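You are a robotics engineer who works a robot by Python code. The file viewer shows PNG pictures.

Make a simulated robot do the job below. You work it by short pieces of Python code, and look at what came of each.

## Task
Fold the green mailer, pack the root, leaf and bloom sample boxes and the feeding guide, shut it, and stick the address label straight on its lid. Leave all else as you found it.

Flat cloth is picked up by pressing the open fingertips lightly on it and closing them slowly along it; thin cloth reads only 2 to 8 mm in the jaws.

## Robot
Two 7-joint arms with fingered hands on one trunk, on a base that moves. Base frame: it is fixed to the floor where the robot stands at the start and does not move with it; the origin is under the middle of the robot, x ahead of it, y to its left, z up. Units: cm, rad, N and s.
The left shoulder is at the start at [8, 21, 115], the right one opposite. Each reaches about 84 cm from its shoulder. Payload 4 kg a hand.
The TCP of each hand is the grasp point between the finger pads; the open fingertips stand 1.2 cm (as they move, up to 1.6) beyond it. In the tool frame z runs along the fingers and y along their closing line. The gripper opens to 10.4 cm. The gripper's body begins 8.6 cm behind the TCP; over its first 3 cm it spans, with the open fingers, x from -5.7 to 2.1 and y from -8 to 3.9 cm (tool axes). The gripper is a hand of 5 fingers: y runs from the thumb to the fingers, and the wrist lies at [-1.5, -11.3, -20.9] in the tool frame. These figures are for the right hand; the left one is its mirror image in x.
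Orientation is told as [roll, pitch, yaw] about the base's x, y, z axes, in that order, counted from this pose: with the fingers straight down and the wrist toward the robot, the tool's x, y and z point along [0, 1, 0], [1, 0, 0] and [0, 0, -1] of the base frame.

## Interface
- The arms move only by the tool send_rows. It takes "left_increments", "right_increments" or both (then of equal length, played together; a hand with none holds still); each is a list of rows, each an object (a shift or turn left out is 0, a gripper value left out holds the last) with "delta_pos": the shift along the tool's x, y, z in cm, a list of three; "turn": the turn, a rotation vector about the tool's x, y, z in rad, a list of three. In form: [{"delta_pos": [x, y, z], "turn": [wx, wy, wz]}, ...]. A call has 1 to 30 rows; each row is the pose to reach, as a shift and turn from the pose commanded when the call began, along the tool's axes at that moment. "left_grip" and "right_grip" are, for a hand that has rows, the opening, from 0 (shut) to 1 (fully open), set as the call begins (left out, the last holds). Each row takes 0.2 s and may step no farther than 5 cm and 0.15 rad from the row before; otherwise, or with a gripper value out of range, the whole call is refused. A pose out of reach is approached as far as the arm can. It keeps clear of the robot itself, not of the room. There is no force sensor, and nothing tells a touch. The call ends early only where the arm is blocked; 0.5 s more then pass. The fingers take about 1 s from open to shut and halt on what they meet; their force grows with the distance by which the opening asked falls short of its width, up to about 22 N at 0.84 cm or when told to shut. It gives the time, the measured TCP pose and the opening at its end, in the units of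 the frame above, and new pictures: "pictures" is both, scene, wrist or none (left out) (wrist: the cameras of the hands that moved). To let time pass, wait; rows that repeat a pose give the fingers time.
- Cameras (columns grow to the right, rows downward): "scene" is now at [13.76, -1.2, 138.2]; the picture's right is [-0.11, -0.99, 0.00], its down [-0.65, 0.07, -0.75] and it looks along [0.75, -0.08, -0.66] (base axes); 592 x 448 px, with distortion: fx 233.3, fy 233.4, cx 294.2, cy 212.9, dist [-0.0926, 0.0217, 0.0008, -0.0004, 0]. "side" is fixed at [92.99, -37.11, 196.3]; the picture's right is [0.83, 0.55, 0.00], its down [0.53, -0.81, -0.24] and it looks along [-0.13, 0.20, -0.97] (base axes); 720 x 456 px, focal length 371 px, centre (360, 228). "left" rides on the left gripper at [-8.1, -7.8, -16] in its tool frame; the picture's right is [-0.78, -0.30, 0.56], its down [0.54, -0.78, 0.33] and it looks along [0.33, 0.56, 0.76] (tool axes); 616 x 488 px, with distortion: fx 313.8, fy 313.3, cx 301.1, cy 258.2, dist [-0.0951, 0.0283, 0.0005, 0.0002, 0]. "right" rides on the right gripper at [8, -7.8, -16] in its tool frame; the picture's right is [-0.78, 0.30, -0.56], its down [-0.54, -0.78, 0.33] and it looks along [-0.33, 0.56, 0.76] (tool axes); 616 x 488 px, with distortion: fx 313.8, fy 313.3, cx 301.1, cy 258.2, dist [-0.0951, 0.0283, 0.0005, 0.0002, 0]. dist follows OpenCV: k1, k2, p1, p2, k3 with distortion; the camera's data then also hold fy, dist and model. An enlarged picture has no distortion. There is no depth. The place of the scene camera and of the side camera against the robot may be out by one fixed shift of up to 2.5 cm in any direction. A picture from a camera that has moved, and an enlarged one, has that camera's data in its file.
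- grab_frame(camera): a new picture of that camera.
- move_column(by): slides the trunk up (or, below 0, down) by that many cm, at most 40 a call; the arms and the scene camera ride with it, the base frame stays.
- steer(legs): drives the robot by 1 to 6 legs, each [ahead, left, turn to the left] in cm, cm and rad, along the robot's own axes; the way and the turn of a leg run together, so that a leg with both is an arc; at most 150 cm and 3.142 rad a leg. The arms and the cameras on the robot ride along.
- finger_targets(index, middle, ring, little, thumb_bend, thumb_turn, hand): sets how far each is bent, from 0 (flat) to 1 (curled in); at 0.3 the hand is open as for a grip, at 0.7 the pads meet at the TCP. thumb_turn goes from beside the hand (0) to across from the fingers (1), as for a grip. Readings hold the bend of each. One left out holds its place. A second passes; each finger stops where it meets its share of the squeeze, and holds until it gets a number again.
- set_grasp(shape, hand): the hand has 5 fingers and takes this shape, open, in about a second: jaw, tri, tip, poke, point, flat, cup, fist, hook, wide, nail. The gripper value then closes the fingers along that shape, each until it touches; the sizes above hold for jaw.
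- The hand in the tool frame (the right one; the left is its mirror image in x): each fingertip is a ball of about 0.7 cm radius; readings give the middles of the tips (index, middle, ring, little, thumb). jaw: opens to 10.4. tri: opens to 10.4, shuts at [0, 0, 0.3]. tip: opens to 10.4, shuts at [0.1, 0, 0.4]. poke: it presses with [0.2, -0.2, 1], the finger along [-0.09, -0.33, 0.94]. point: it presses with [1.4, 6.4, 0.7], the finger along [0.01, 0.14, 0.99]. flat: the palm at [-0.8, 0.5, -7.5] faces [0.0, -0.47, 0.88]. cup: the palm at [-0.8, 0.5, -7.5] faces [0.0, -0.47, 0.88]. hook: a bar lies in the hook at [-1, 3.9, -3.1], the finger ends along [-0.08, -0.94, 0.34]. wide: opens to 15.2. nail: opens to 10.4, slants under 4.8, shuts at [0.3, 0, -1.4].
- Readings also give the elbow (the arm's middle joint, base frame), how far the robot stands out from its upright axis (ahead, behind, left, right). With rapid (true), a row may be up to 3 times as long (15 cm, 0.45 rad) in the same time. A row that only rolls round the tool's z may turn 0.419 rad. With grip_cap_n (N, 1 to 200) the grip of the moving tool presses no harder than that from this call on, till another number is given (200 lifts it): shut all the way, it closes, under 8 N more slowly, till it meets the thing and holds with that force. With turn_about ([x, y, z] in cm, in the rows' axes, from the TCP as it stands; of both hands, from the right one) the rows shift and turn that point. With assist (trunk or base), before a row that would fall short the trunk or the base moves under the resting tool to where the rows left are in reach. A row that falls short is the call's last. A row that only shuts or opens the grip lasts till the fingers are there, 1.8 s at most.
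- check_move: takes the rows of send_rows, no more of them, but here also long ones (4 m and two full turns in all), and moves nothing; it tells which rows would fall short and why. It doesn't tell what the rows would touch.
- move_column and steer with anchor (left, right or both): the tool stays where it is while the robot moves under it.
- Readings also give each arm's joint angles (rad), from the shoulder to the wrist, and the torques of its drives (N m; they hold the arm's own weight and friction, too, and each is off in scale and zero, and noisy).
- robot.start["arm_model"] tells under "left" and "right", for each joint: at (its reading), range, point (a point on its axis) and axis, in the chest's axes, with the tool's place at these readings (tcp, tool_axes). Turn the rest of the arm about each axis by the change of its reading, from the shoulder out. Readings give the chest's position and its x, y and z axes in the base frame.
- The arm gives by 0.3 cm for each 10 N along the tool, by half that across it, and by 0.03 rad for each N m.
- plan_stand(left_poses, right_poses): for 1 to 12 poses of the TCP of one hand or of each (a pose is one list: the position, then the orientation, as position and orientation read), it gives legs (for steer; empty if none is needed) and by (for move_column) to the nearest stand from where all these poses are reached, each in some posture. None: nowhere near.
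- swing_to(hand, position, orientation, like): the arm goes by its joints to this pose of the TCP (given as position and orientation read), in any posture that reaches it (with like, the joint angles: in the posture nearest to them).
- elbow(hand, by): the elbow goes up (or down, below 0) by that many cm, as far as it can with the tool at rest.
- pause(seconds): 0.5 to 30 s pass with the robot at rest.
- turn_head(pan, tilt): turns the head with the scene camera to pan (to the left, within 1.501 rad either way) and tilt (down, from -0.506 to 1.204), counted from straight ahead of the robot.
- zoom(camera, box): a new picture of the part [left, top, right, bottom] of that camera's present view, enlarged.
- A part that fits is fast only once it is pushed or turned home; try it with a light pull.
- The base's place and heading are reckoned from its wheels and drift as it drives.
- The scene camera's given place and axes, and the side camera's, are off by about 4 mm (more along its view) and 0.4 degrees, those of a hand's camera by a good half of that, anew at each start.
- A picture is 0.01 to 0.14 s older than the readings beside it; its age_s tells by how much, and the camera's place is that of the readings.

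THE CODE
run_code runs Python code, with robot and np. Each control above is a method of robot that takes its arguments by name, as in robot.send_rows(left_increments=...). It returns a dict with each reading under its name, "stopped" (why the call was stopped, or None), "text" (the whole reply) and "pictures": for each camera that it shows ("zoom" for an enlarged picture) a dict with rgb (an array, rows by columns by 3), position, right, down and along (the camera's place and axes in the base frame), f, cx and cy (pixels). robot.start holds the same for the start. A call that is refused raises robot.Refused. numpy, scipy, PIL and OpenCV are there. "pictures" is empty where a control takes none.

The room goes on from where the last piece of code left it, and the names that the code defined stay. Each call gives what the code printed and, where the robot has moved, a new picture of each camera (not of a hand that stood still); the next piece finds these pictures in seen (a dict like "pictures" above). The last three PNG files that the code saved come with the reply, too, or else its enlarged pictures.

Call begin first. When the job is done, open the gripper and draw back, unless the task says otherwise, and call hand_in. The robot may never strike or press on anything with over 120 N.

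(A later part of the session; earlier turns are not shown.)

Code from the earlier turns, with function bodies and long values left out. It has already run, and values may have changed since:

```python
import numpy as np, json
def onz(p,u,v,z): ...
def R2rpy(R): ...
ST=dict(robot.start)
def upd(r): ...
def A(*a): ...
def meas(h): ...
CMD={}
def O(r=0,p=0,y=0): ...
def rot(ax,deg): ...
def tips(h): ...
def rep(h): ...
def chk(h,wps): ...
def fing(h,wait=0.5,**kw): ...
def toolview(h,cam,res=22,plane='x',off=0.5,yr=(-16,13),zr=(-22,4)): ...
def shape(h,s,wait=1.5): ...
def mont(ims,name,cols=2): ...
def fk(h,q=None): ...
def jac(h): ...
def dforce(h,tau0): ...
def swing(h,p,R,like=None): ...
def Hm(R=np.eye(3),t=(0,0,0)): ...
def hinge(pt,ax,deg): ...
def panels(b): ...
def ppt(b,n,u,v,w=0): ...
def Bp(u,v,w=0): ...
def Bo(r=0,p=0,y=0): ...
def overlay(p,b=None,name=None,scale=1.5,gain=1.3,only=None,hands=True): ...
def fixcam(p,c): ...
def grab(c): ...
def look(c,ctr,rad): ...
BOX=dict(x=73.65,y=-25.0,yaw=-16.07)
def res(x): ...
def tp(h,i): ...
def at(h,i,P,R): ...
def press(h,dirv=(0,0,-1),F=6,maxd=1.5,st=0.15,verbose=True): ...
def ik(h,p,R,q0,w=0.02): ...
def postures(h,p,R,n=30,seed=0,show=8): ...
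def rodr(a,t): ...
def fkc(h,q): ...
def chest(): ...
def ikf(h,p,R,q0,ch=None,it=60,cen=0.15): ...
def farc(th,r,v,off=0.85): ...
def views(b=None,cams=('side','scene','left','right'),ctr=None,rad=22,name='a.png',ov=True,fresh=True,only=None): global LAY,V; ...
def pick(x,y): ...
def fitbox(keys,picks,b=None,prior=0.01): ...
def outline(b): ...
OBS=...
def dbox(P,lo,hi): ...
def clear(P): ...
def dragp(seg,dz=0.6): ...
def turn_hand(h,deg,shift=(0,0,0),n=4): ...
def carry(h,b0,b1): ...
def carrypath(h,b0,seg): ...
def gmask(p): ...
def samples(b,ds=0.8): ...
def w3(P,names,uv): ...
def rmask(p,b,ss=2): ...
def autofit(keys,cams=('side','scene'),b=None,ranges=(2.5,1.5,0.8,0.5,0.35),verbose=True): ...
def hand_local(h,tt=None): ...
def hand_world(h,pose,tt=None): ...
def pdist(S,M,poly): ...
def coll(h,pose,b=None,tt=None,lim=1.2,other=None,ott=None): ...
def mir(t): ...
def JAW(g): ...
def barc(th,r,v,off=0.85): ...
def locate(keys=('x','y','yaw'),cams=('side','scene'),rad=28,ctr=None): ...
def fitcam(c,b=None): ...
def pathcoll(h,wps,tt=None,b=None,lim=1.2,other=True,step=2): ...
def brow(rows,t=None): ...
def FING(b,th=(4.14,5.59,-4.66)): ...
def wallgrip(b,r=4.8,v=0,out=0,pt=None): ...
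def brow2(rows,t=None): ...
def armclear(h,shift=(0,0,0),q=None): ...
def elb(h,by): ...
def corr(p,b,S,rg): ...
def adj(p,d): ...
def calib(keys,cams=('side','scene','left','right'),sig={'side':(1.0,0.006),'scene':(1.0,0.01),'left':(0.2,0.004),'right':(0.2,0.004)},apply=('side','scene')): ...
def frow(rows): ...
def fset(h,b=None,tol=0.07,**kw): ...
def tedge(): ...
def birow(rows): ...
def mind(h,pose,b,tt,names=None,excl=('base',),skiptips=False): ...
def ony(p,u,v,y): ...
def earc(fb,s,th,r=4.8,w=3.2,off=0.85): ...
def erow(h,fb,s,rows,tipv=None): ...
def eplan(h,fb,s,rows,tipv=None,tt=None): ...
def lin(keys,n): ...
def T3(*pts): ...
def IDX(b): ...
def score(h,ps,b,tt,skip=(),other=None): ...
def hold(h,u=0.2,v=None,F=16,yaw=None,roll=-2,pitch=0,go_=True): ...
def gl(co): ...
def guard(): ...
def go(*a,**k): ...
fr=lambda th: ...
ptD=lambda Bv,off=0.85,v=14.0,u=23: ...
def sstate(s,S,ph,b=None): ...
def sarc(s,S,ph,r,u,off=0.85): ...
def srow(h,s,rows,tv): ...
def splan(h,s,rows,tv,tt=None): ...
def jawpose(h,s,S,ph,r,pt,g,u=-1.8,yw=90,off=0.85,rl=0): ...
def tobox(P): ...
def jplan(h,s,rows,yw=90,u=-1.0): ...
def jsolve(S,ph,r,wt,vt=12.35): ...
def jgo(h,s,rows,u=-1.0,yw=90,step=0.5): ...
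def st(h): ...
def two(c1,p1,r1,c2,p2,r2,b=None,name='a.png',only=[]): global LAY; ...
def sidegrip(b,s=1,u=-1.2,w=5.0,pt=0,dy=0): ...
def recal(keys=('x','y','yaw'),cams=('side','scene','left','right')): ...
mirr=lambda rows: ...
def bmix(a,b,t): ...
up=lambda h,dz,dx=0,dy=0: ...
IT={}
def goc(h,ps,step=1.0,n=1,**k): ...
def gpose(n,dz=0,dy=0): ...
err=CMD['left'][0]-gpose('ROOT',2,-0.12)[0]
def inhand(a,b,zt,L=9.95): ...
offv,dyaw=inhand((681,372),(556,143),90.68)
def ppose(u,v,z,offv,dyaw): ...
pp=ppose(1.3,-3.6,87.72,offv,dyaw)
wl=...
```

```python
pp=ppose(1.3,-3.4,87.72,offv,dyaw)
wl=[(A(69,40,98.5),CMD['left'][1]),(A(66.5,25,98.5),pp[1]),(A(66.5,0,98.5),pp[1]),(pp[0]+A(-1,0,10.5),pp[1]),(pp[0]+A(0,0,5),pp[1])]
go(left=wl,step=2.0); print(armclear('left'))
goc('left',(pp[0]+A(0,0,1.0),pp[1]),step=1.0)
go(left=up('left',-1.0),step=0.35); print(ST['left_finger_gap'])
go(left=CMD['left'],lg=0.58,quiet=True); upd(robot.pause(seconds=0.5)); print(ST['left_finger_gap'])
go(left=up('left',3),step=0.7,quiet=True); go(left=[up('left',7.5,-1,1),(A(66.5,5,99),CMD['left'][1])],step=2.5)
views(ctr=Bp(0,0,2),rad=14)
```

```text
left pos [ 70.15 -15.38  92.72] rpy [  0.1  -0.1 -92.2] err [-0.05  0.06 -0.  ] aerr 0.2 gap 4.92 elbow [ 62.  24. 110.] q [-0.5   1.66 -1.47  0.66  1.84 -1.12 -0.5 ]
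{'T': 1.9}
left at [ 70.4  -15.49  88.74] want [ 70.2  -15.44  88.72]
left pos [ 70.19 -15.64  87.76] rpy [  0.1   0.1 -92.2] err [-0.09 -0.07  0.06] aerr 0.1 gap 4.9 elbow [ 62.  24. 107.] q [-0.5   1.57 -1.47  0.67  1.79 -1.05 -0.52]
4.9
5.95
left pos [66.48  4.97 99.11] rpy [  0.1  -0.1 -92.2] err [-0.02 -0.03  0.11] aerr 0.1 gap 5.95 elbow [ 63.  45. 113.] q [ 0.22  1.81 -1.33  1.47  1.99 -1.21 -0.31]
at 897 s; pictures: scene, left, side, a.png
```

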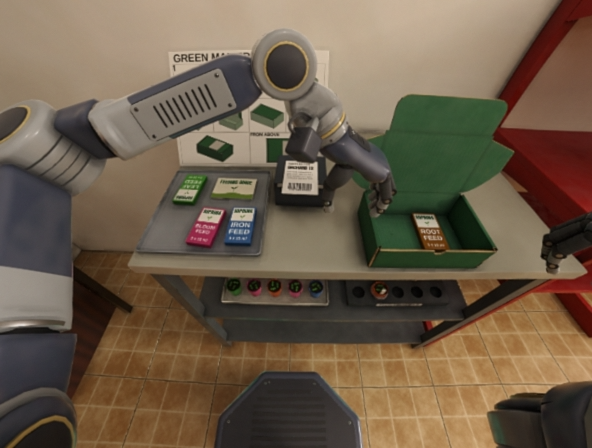

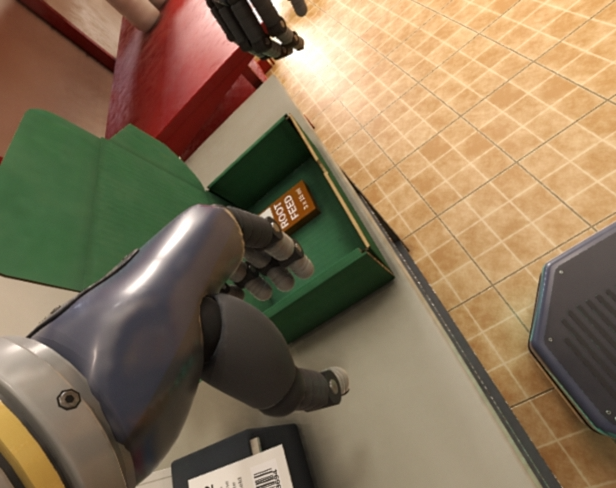

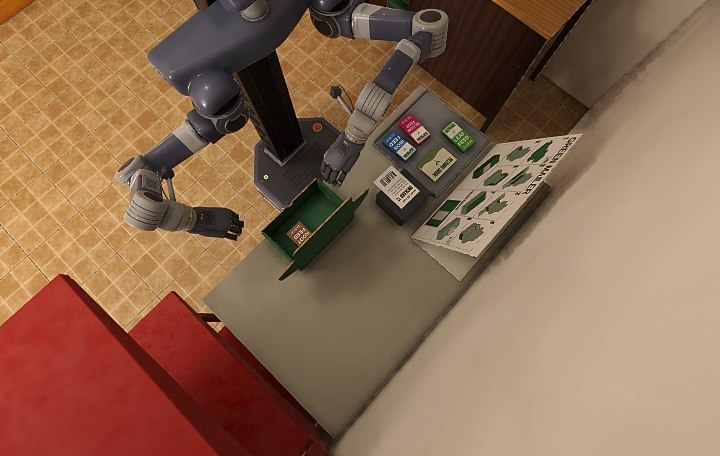

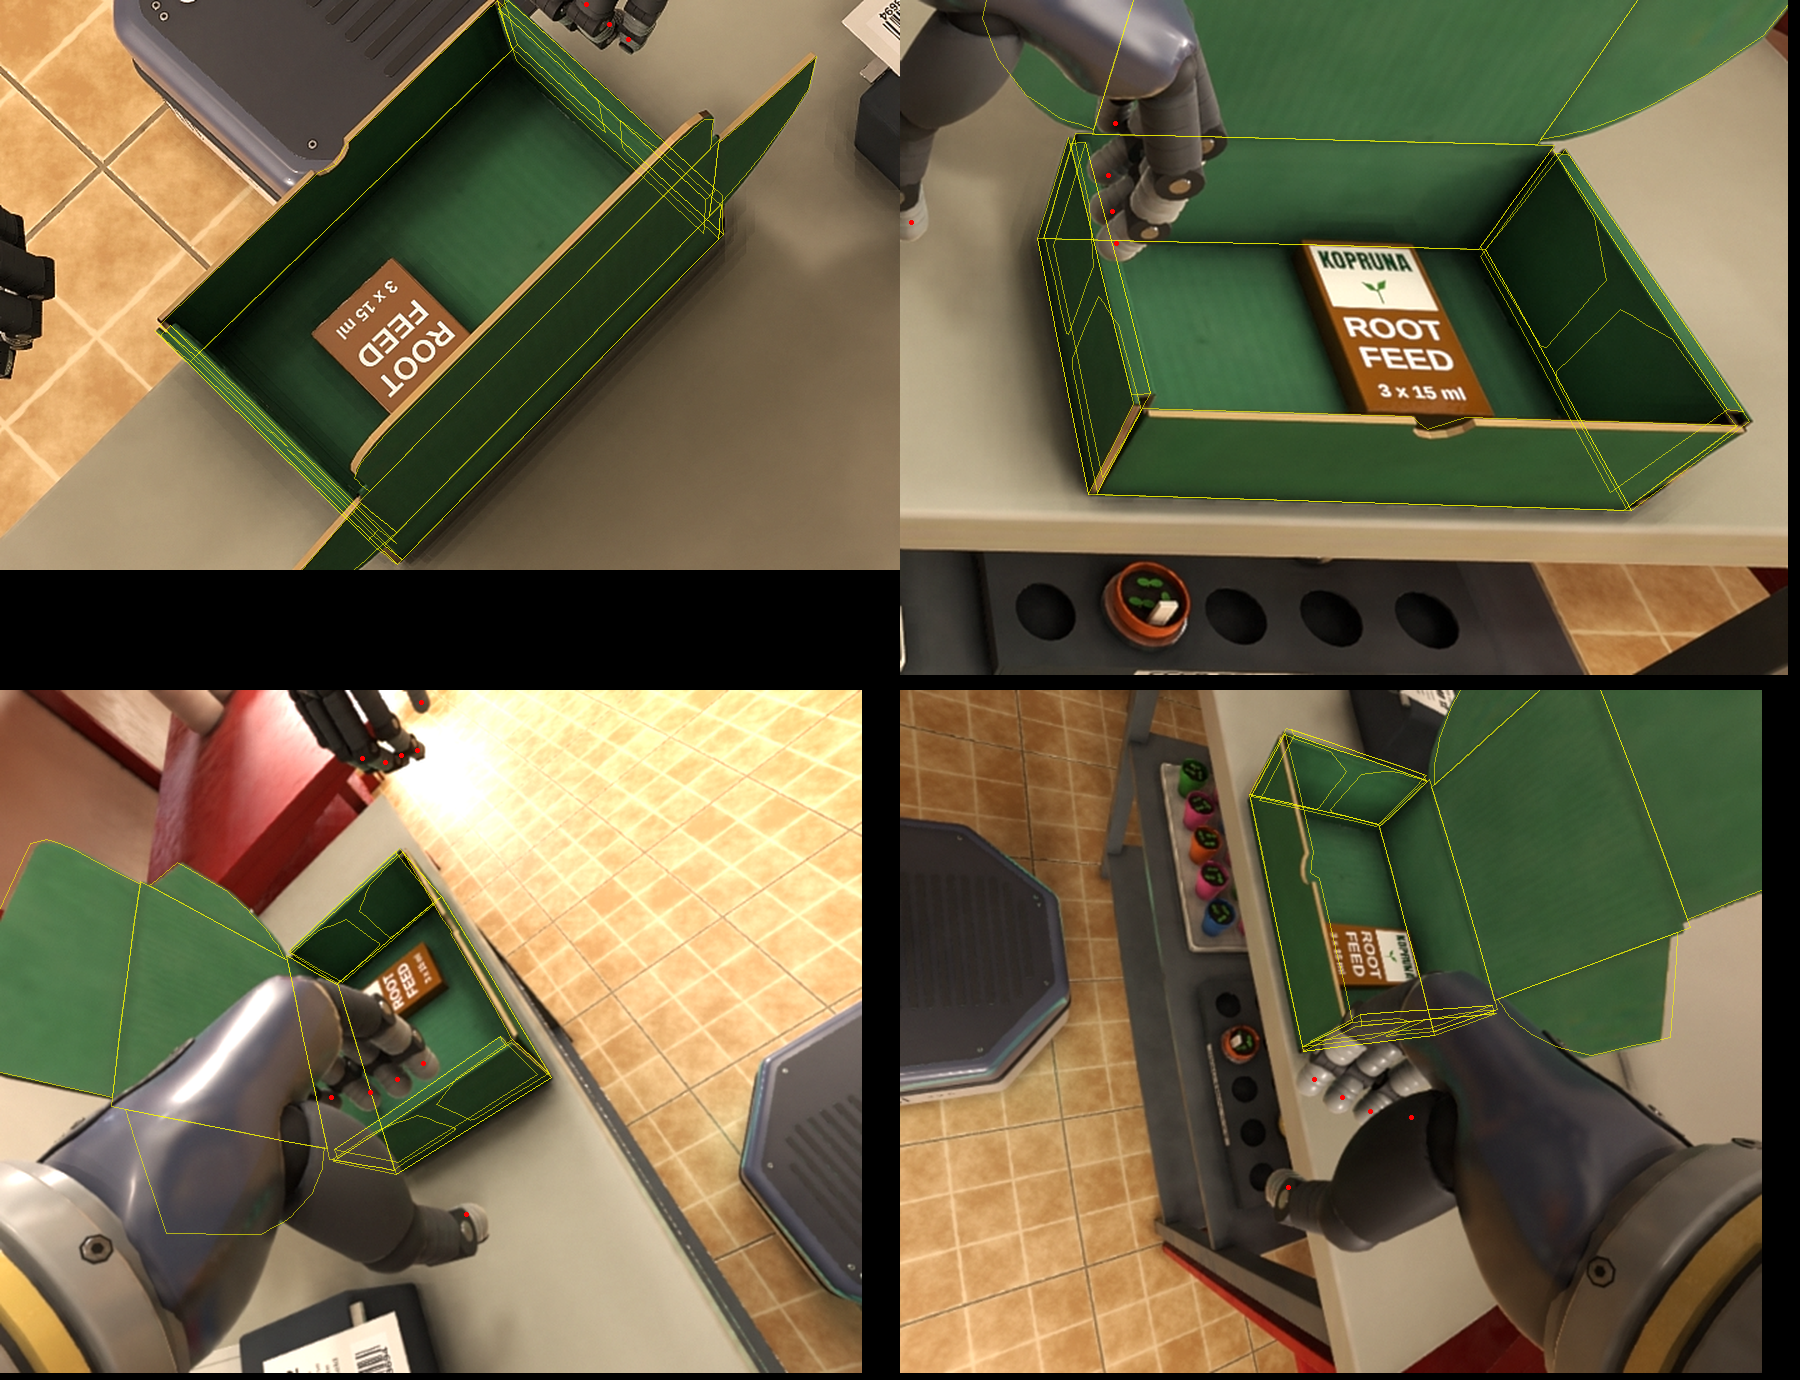

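```python
def pickup(n,dy=0.0,g=0.62,via=()):
    wl=list(via)+[gpose(n,4.5,dy)]; pathcoll('left',wl+[gpose(n,0.05,dy)],lim=0.1)
    go(left=wl,lg=g,step=2.5,quiet=True); print(armclear('left')); goc('left',gpose(n,1.8,dy))
    go(left=up('left',-1.75),step=0.5,quiet=True); print(tips('left')[[0,1,4]],meas('left')[0]-CMD['left'][0])
    for i in range(2):
        dz=tips('left')[[0,1],2].mean()-87.27
        if dz<0.08: break
        go(left=up('left',-min(dz,0.25)),quiet=True); print(tips('left')[[0,1,4]],meas('left')[0]-CMD['left'][0])
via=[(A(66.5,25,99),O(0,0,-92)),(A(74,40,96),O(0,0,-94))]
print(chk('left',via+[gpose('LEAF',4.5),gpose('LEAF')])); q,e,m,el=ikf('left',*gpose('LEAF'),np.array(ST['left_joint angles'])); print(el,m,armclear('left',q=q),coll('left',gpose('LEAF')))
pickup('LEAF',via=via)
two('left',meas('left')[0],7,'scene',meas('left')[0],7)
```

```text
every row is in reach
left fingertips at the last pose, as now bent (base frame): [[88.0, 23.6, 87.4], [89.6, 23.1, 87.4], [91.2, 22.6, 87.8], [92.6, 22.1, 89.0], [90.4, 30.6, 87.5]]
[ 56.22  57.05 104.21] 0.3237285499797584 {'card': 2.2} CARD-wrist 2.2; TRAY-middleT 0.1; TABLE-middleT 0.3
  24 [83.4  42.07 92.15] CARD-wrist 2.2
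  26 [83.4  42.07 89.18] CARD-wrist 2.2; TRAY-middleT 1.6
  27 [83.4  42.07 87.7 ] CARD-wrist 2.2; TRAY-middleT 0.1
{'card': 2.5}
left at [83.46 42.17 89.49] want [83.4  42.07 89.45]
[[82.74 38.24 87.39]
 [84.43 38.17 87.41]
 [83.85 46.09 87.57]] [0.21 0.04 0.14]
[[82.66 38.14 87.18]
 [84.35 38.08 87.2 ]
 [83.77 45.99 87.36]] [ 0.13 -0.06  0.06]
at 905 s; pictures: scene, left, side, a.png
```

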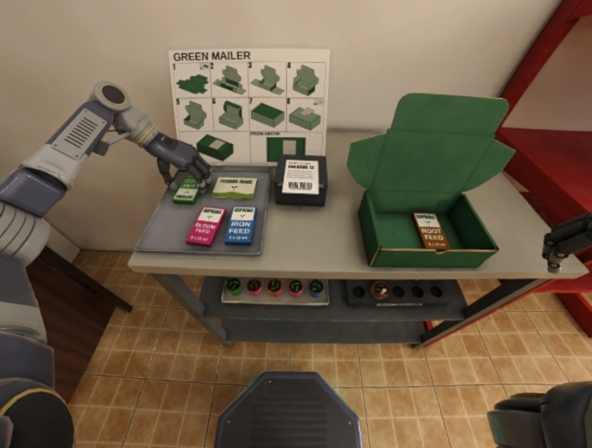

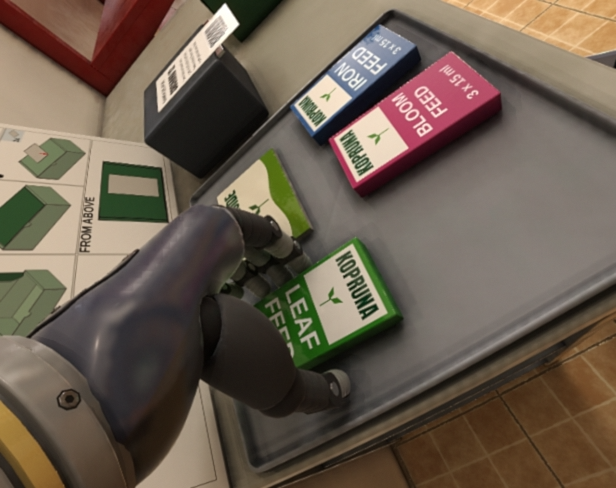

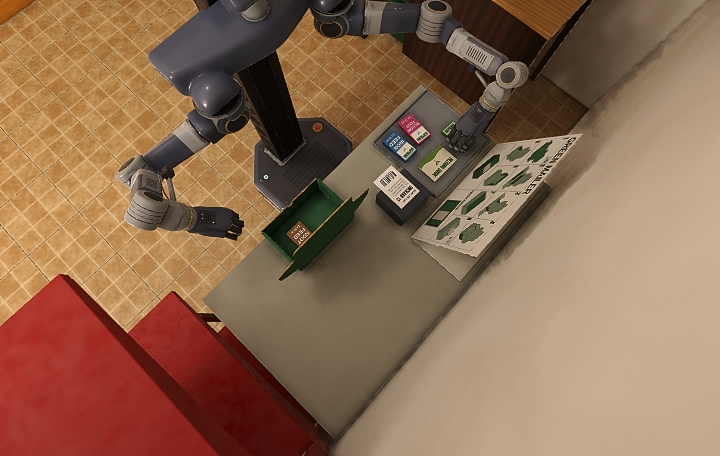

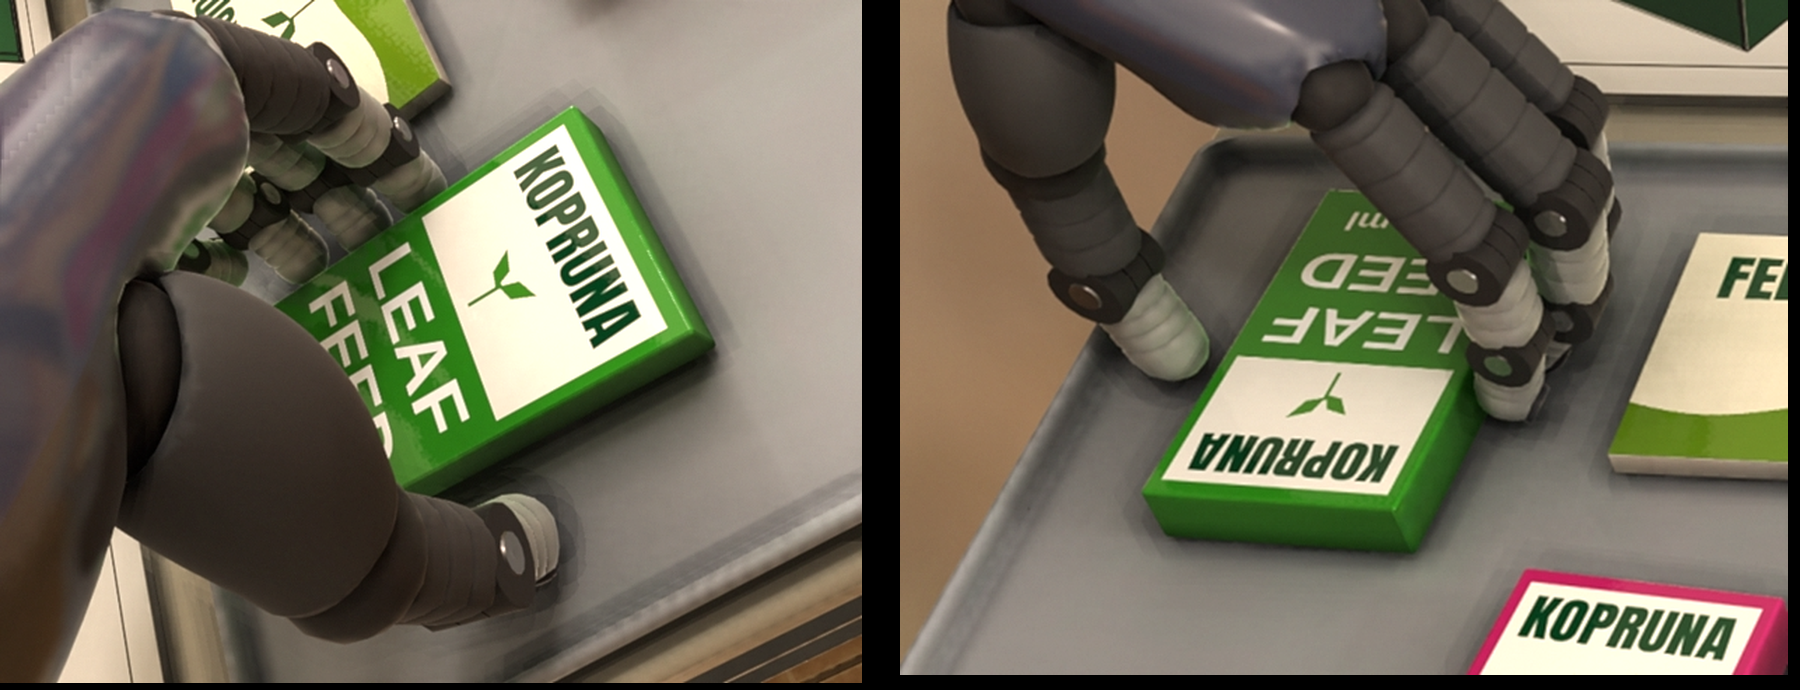

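```python
import inspect
print(IT); print(BOX); print(CMD)
two('left',meas('left')[0],9,'scene',meas('left')[0],14)
```

```text
{'ROOT': {'c': array([72.05, 43.8 , 87.65]), 'yaw': 0.8, 'L': np.float64(9.952700479857658), 'W': np.float64(5.063083319468269)}, 'BLOOM': {'c': array([71.6 , 34.45, 87.65]), 'yaw': -6.9, 'L': np.float64(9.851126593211191), 'W': np.float64(5.432978884635869)}, 'IRON': {'c': array([72.03, 26.56, 87.8 ]), 'yaw': np.float64(-1.1848476953213996), 'L': np.float64(10.05050311359001), 'W': np.float64(5.134762395687036)}, 'LEAF': {'c': array([83.7 , 42.05, 87.65]), 'yaw': -4.2, 'L': np.float64(9.927214363590812), 'W': np.float64(5.39944571409841)}, 'GUIDE': {'c': array([84.45, 30.65, 87.05]), 'yaw': -1.7, 'L': np.float64(7.341926809561283), 'W': np.float64(10.434537402115456)}}
{'x': 69.6, 'y': -11.5, 'yaw': -0.89, 'F': 89.3, 'z': 86.3, 'roll': 0, 'pitch': 0, 'B': 87.7, 'L': -1, 'EFl': 90, 'EBl': 90, 'Sl': 90, 'Il': 180, 'Jl': 80, 'EFr': 90, 'EBr': 90, 'Sr': 90, 'Ir': 180, 'Jr': 80}
{'left': (array([83.4 , 42.07, 87.57]), array([[ 1.  , -0.07,  0.  ],
       [-0.07, -1.  ,  0.  ],
       [ 0.  ,  0.  , -1.  ]])), 'right': (array([ 55., -28.,  98.]), array([[-0.77,  0.64, -0.09],
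       [ 0.64,  0.76, -0.11],
       [ 0.  , -0.14, -0.99]]))}
at 905 s; pictures: a.png
```

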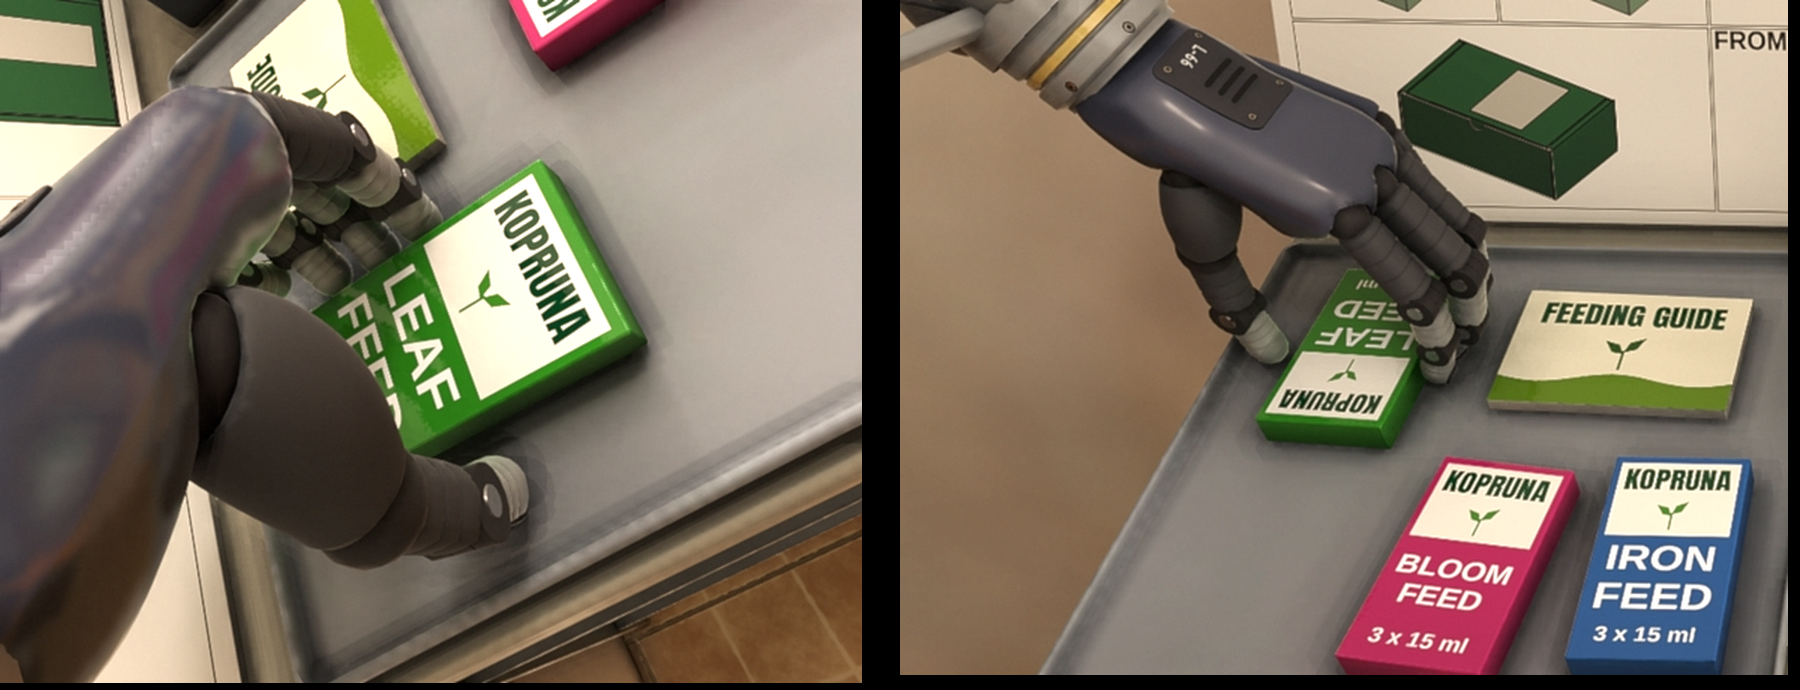

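```python
r=go(left=CMD['left'],lg=0.0,cap=10)
robot.pause(seconds=0.6)
rep('left'); print(tips('left'))
up('left',3)
rep('left')
two('left',meas('left')[0],7,'scene',meas('left')[0],10)
```

```text
left pos [83.53 42.03 87.65] rpy [  0.    0.2 -94.1] err [ 0.13 -0.04  0.08] aerr 0.2 gap 5.03 elbow [ 56.  57. 103.] q [ 0.68  1.5  -1.25  0.79  1.94 -1.72 -1.47]
left pos [83.53 42.03 87.65] rpy [  0.    0.2 -94.1] err [ 0.13 -0.04  0.08] aerr 0.2 gap 5.03 elbow [ 56.  57. 103.] q [ 0.68  1.5  -1.25  0.79  1.94 -1.72 -1.47]
[[82.75 38.81 87.2 ]
 [84.44 38.84 87.2 ]
 [86.09 38.64 87.56]
 [87.54 38.71 88.85]
 [83.71 45.44 87.38]]
left pos [83.53 42.03 87.65] rpy [  0.    0.2 -94.1] err [ 0.13 -0.04  0.08] aerr 0.2 gap 5.03 elbow [ 56.  57. 103.] q [ 0.68  1.5  -1.25  0.79  1.94 -1.72 -1.47]
at 906 s; pictures: scene, left, side, a.png
```

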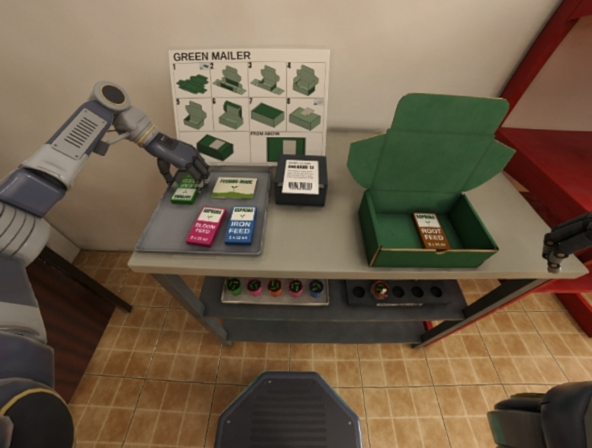

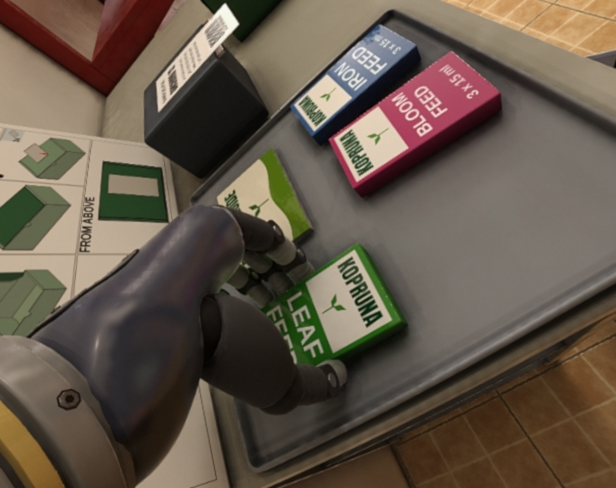

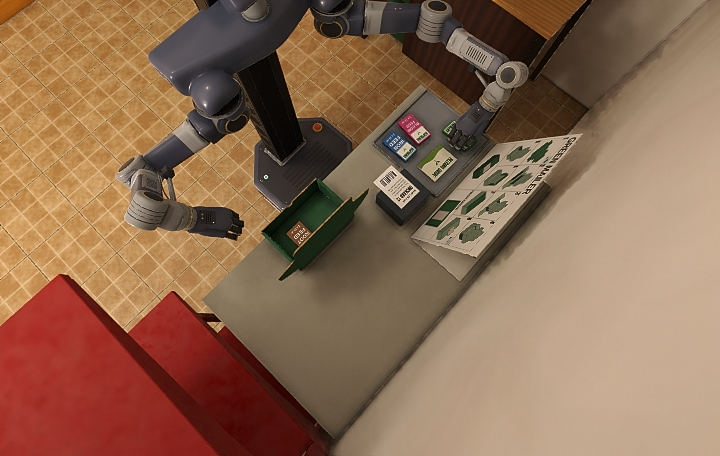

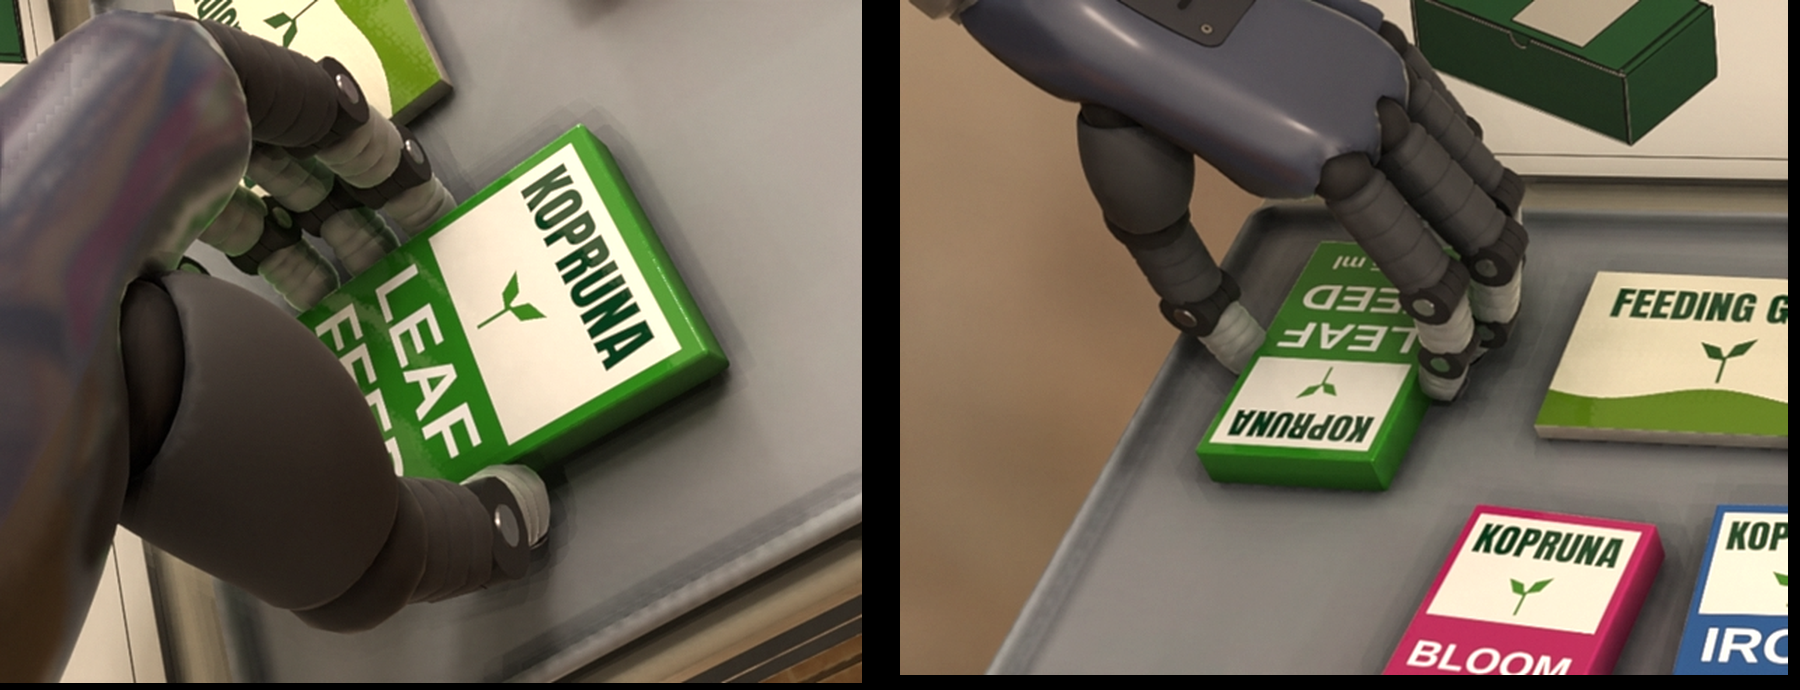

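```python
ps=up('left',3); print(ps)
go(left=ps,step=1.0)
print(tips('left'))
two('left',meas('left')[0],7,'scene',meas('left')[0],10)
```

```text
(array([83.4 , 42.07, 90.57]), array([[ 1.  , -0.07,  0.  ],
       [-0.07, -1.  ,  0.  ],
       [ 0.  ,  0.  , -1.  ]]))
left pos [83.47 42.26 90.66] rpy [ -0.1   0.2 -94.1] err [0.07 0.19 0.09] aerr 0.2 gap 4.97 elbow [ 57.  57. 105.] q [ 0.68  1.56 -1.24  0.77  1.98 -1.75 -1.45]
[[82.6  39.22 90.25]
 [84.38 39.07 90.21]
 [85.98 38.93 90.67]
 [87.48 39.17 91.86]
 [83.65 45.66 90.39]]
at 907 s; pictures: scene, left, side, a.png
```

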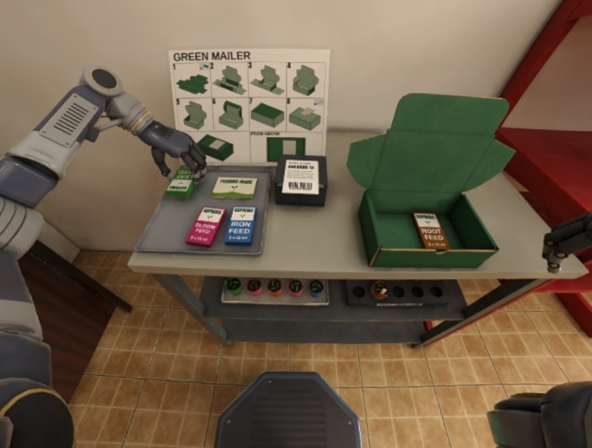

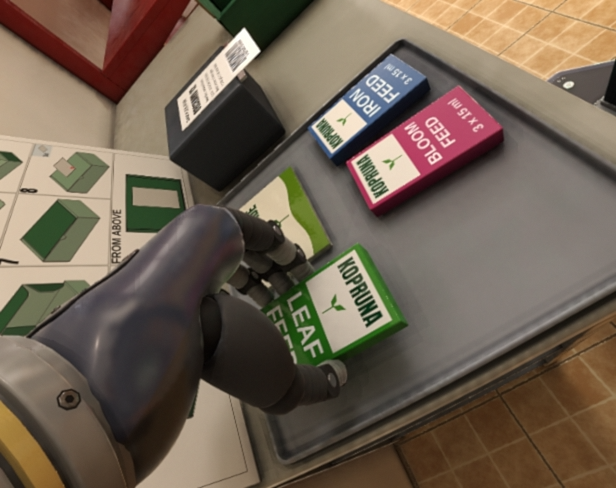

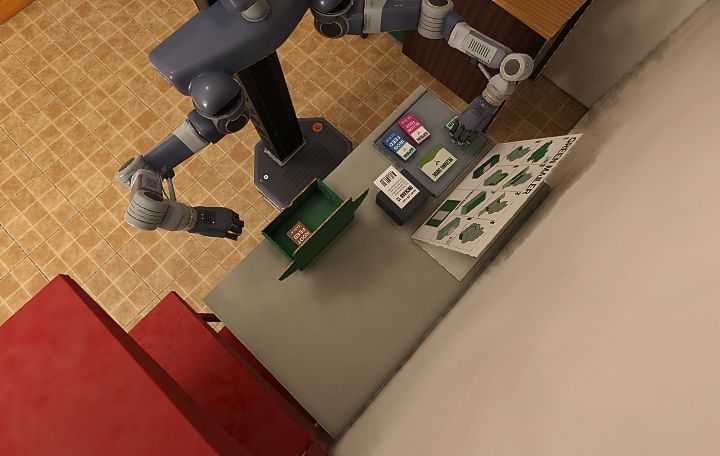

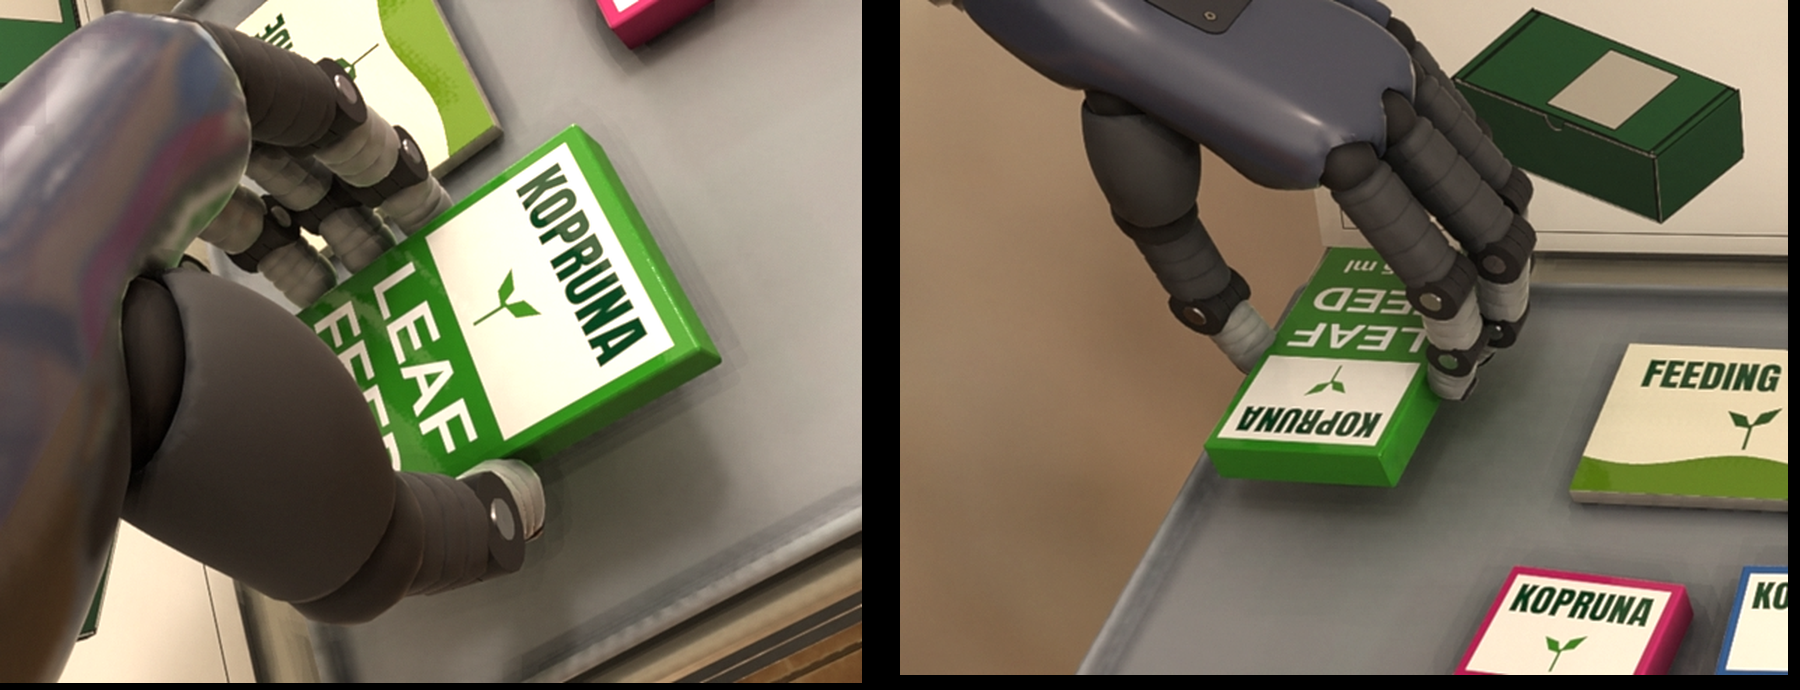

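```python
res=inhand((691,344),(573,124),90.7); print(res)
print(onz(*pick(1205,446),90.7), onz(*pick(1387,452),90.7))
offv,dyaw=res
pp=ppose(1.3,4.0,87.72,offv,dyaw); print(pp)
R=pp[1]; 
tt=(meas('left')[1].T@(tips('left')-meas('left')[0]).T).T; print(tt)
print(np.array([tobox(pp[0]+R@t) for t in tt]))
print(np.array([tobox(pp[0]+R@t) for t in JAW(0.58)*[-1,1,1]]))
```

```text
centre [83.64 42.45 90.7 ] yaw -3.8 w 5.26 off [0.17 0.2  0.04]
(array([ 0.16, -0.21,  0.  ]), np.float64(90.34945741863834))
[78.94 45.71 90.7 ] [78.79 40.09 90.7 ]
(array([70.8 , -7.73, 87.72]), array([[ 1.  , -0.02,  0.  ],
       [-0.02, -1.  ,  0.  ],
       [ 0.  ,  0.  , -1.  ]]))
[[-0.65  3.09  0.4 ]
 [ 1.14  3.12  0.44]
 [ 2.75  3.14 -0.02]
 [ 4.22  2.79 -1.22]
 [-0.06 -3.41  0.28]]
[[0.47 0.71 1.02]
 [2.26 0.67 0.98]
 [3.87 0.64 1.44]
 [5.34 0.98 2.64]
 [1.1  7.2  1.14]]
[[ 0.52  0.08  1.05]
 [ 2.22  0.07  1.02]
 [ 3.87 -0.04  1.42]
 [ 5.37  0.08  3.03]
 [ 1.16  7.51  1.15]]
at 907 s; pictures: none, as the robot has not moved
```

```python
pp=ppose(1.3,4.15,87.72,offv,dyaw)
Rg=CMD['left'][1]
wps=[(A(78,42,94),Rg),(A(69,40,98.5),Rg),(A(66.5,25,98.5),Rg),(A(66.5,0,98.5),pp[1]),(pp[0]+A(-1.5,0,10.5),pp[1]),(pp[0]+A(0,0,8),pp[1])]
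print(chk('left',wps))
go(left=wps,step=3.0)
rep('left')
views(BOX,ctr=Bp(0,0,5),rad=18)
```

```text
every row is in reach
left fingertips at the last pose, as now bent (base frame): [[67.2, -22.7, 95.4], [68.8, -23.1, 95.4], [70.5, -23.4, 95.8], [71.9, -23.3, 97.0], [68.9, -16.4, 95.5]]
left pos [70.72 -7.44 95.45] rpy [ -0.1  -0.1 -91.6] err [-0.09  0.13 -0.27] aerr 0.3 gap 4.87 elbow [ 64.  32. 111.] q [-0.22  1.75 -1.44  0.97  1.89 -1.18 -0.41]
left pos [70.72 -7.44 95.45] rpy [ -0.1  -0.1 -91.6] err [-0.09  0.13 -0.27] aerr 0.3 gap 4.87 elbow [ 64.  32. 111.] q [-0.22  1.75 -1.44  0.97  1.89 -1.18 -0.41]
at 913 s; pictures: scene, left, side, a.png
```

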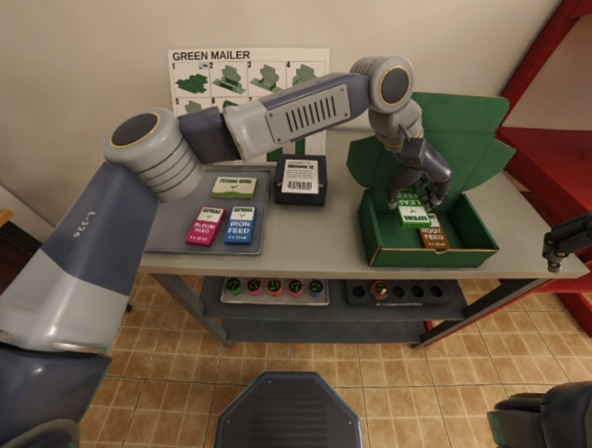

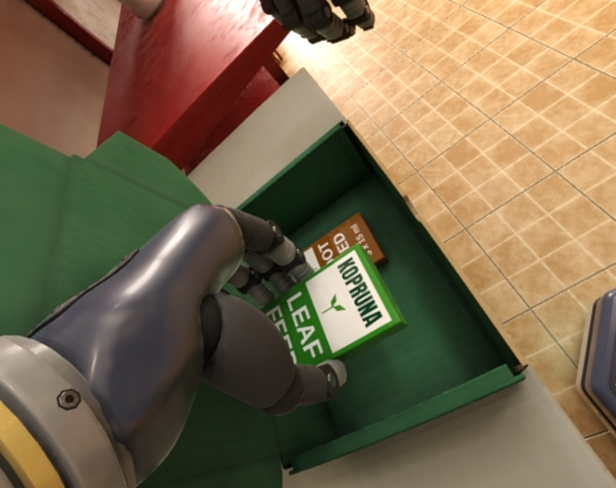

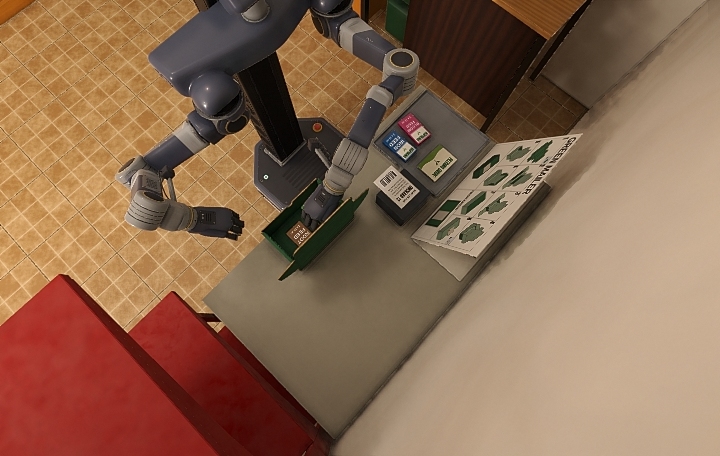

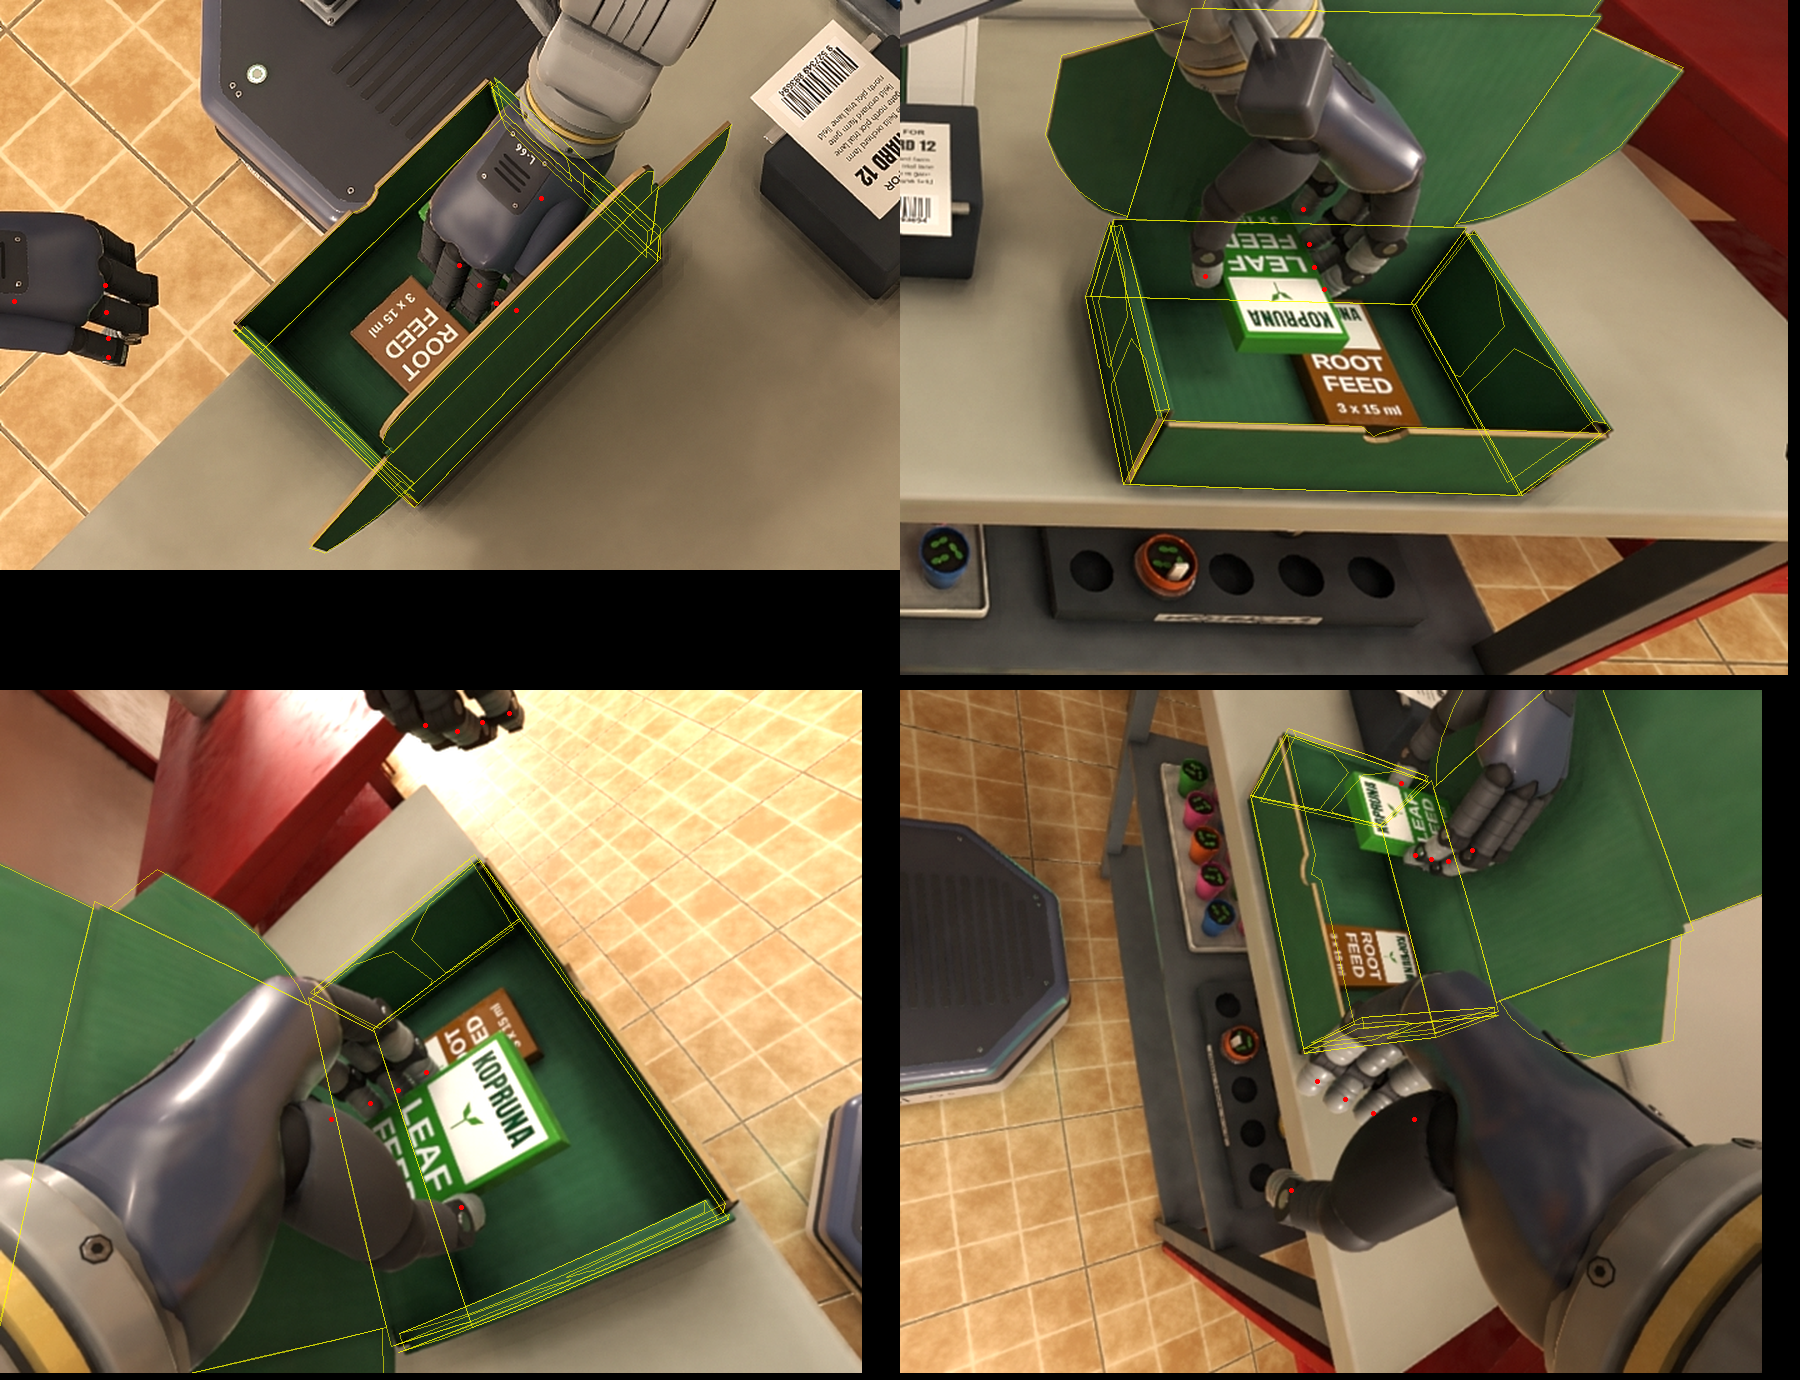

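```python
go(left=(pp[0]+A(0,0,3),pp[1]),step=1.5)
goc('left',(pp[0]+A(0,0,1.0),pp[1]))
print(np.array([tobox(t) for t in tips('left')]))
views(BOX,ctr=Bp(0,0,3),rad=14,ov=False)
```

```text
left pos [70.92 -7.57 90.69] rpy [ -0.1  -0.1 -91.5] err [ 0.12  0.01 -0.03] aerr 0.3 gap 4.87 elbow [ 64.  32. 108.] q [-0.21  1.66 -1.49  1.01  1.86 -1.09 -0.42]
left at [70.8  -7.48 88.55] want [70.8  -7.58 88.72]
[[0.45 0.96 1.85]
 [2.24 0.91 1.81]
 [3.79 0.8  2.11]
 [5.33 1.2  3.47]
 [1.12 7.45 1.97]]
at 916 s; pictures: scene, left, side, a.png
```

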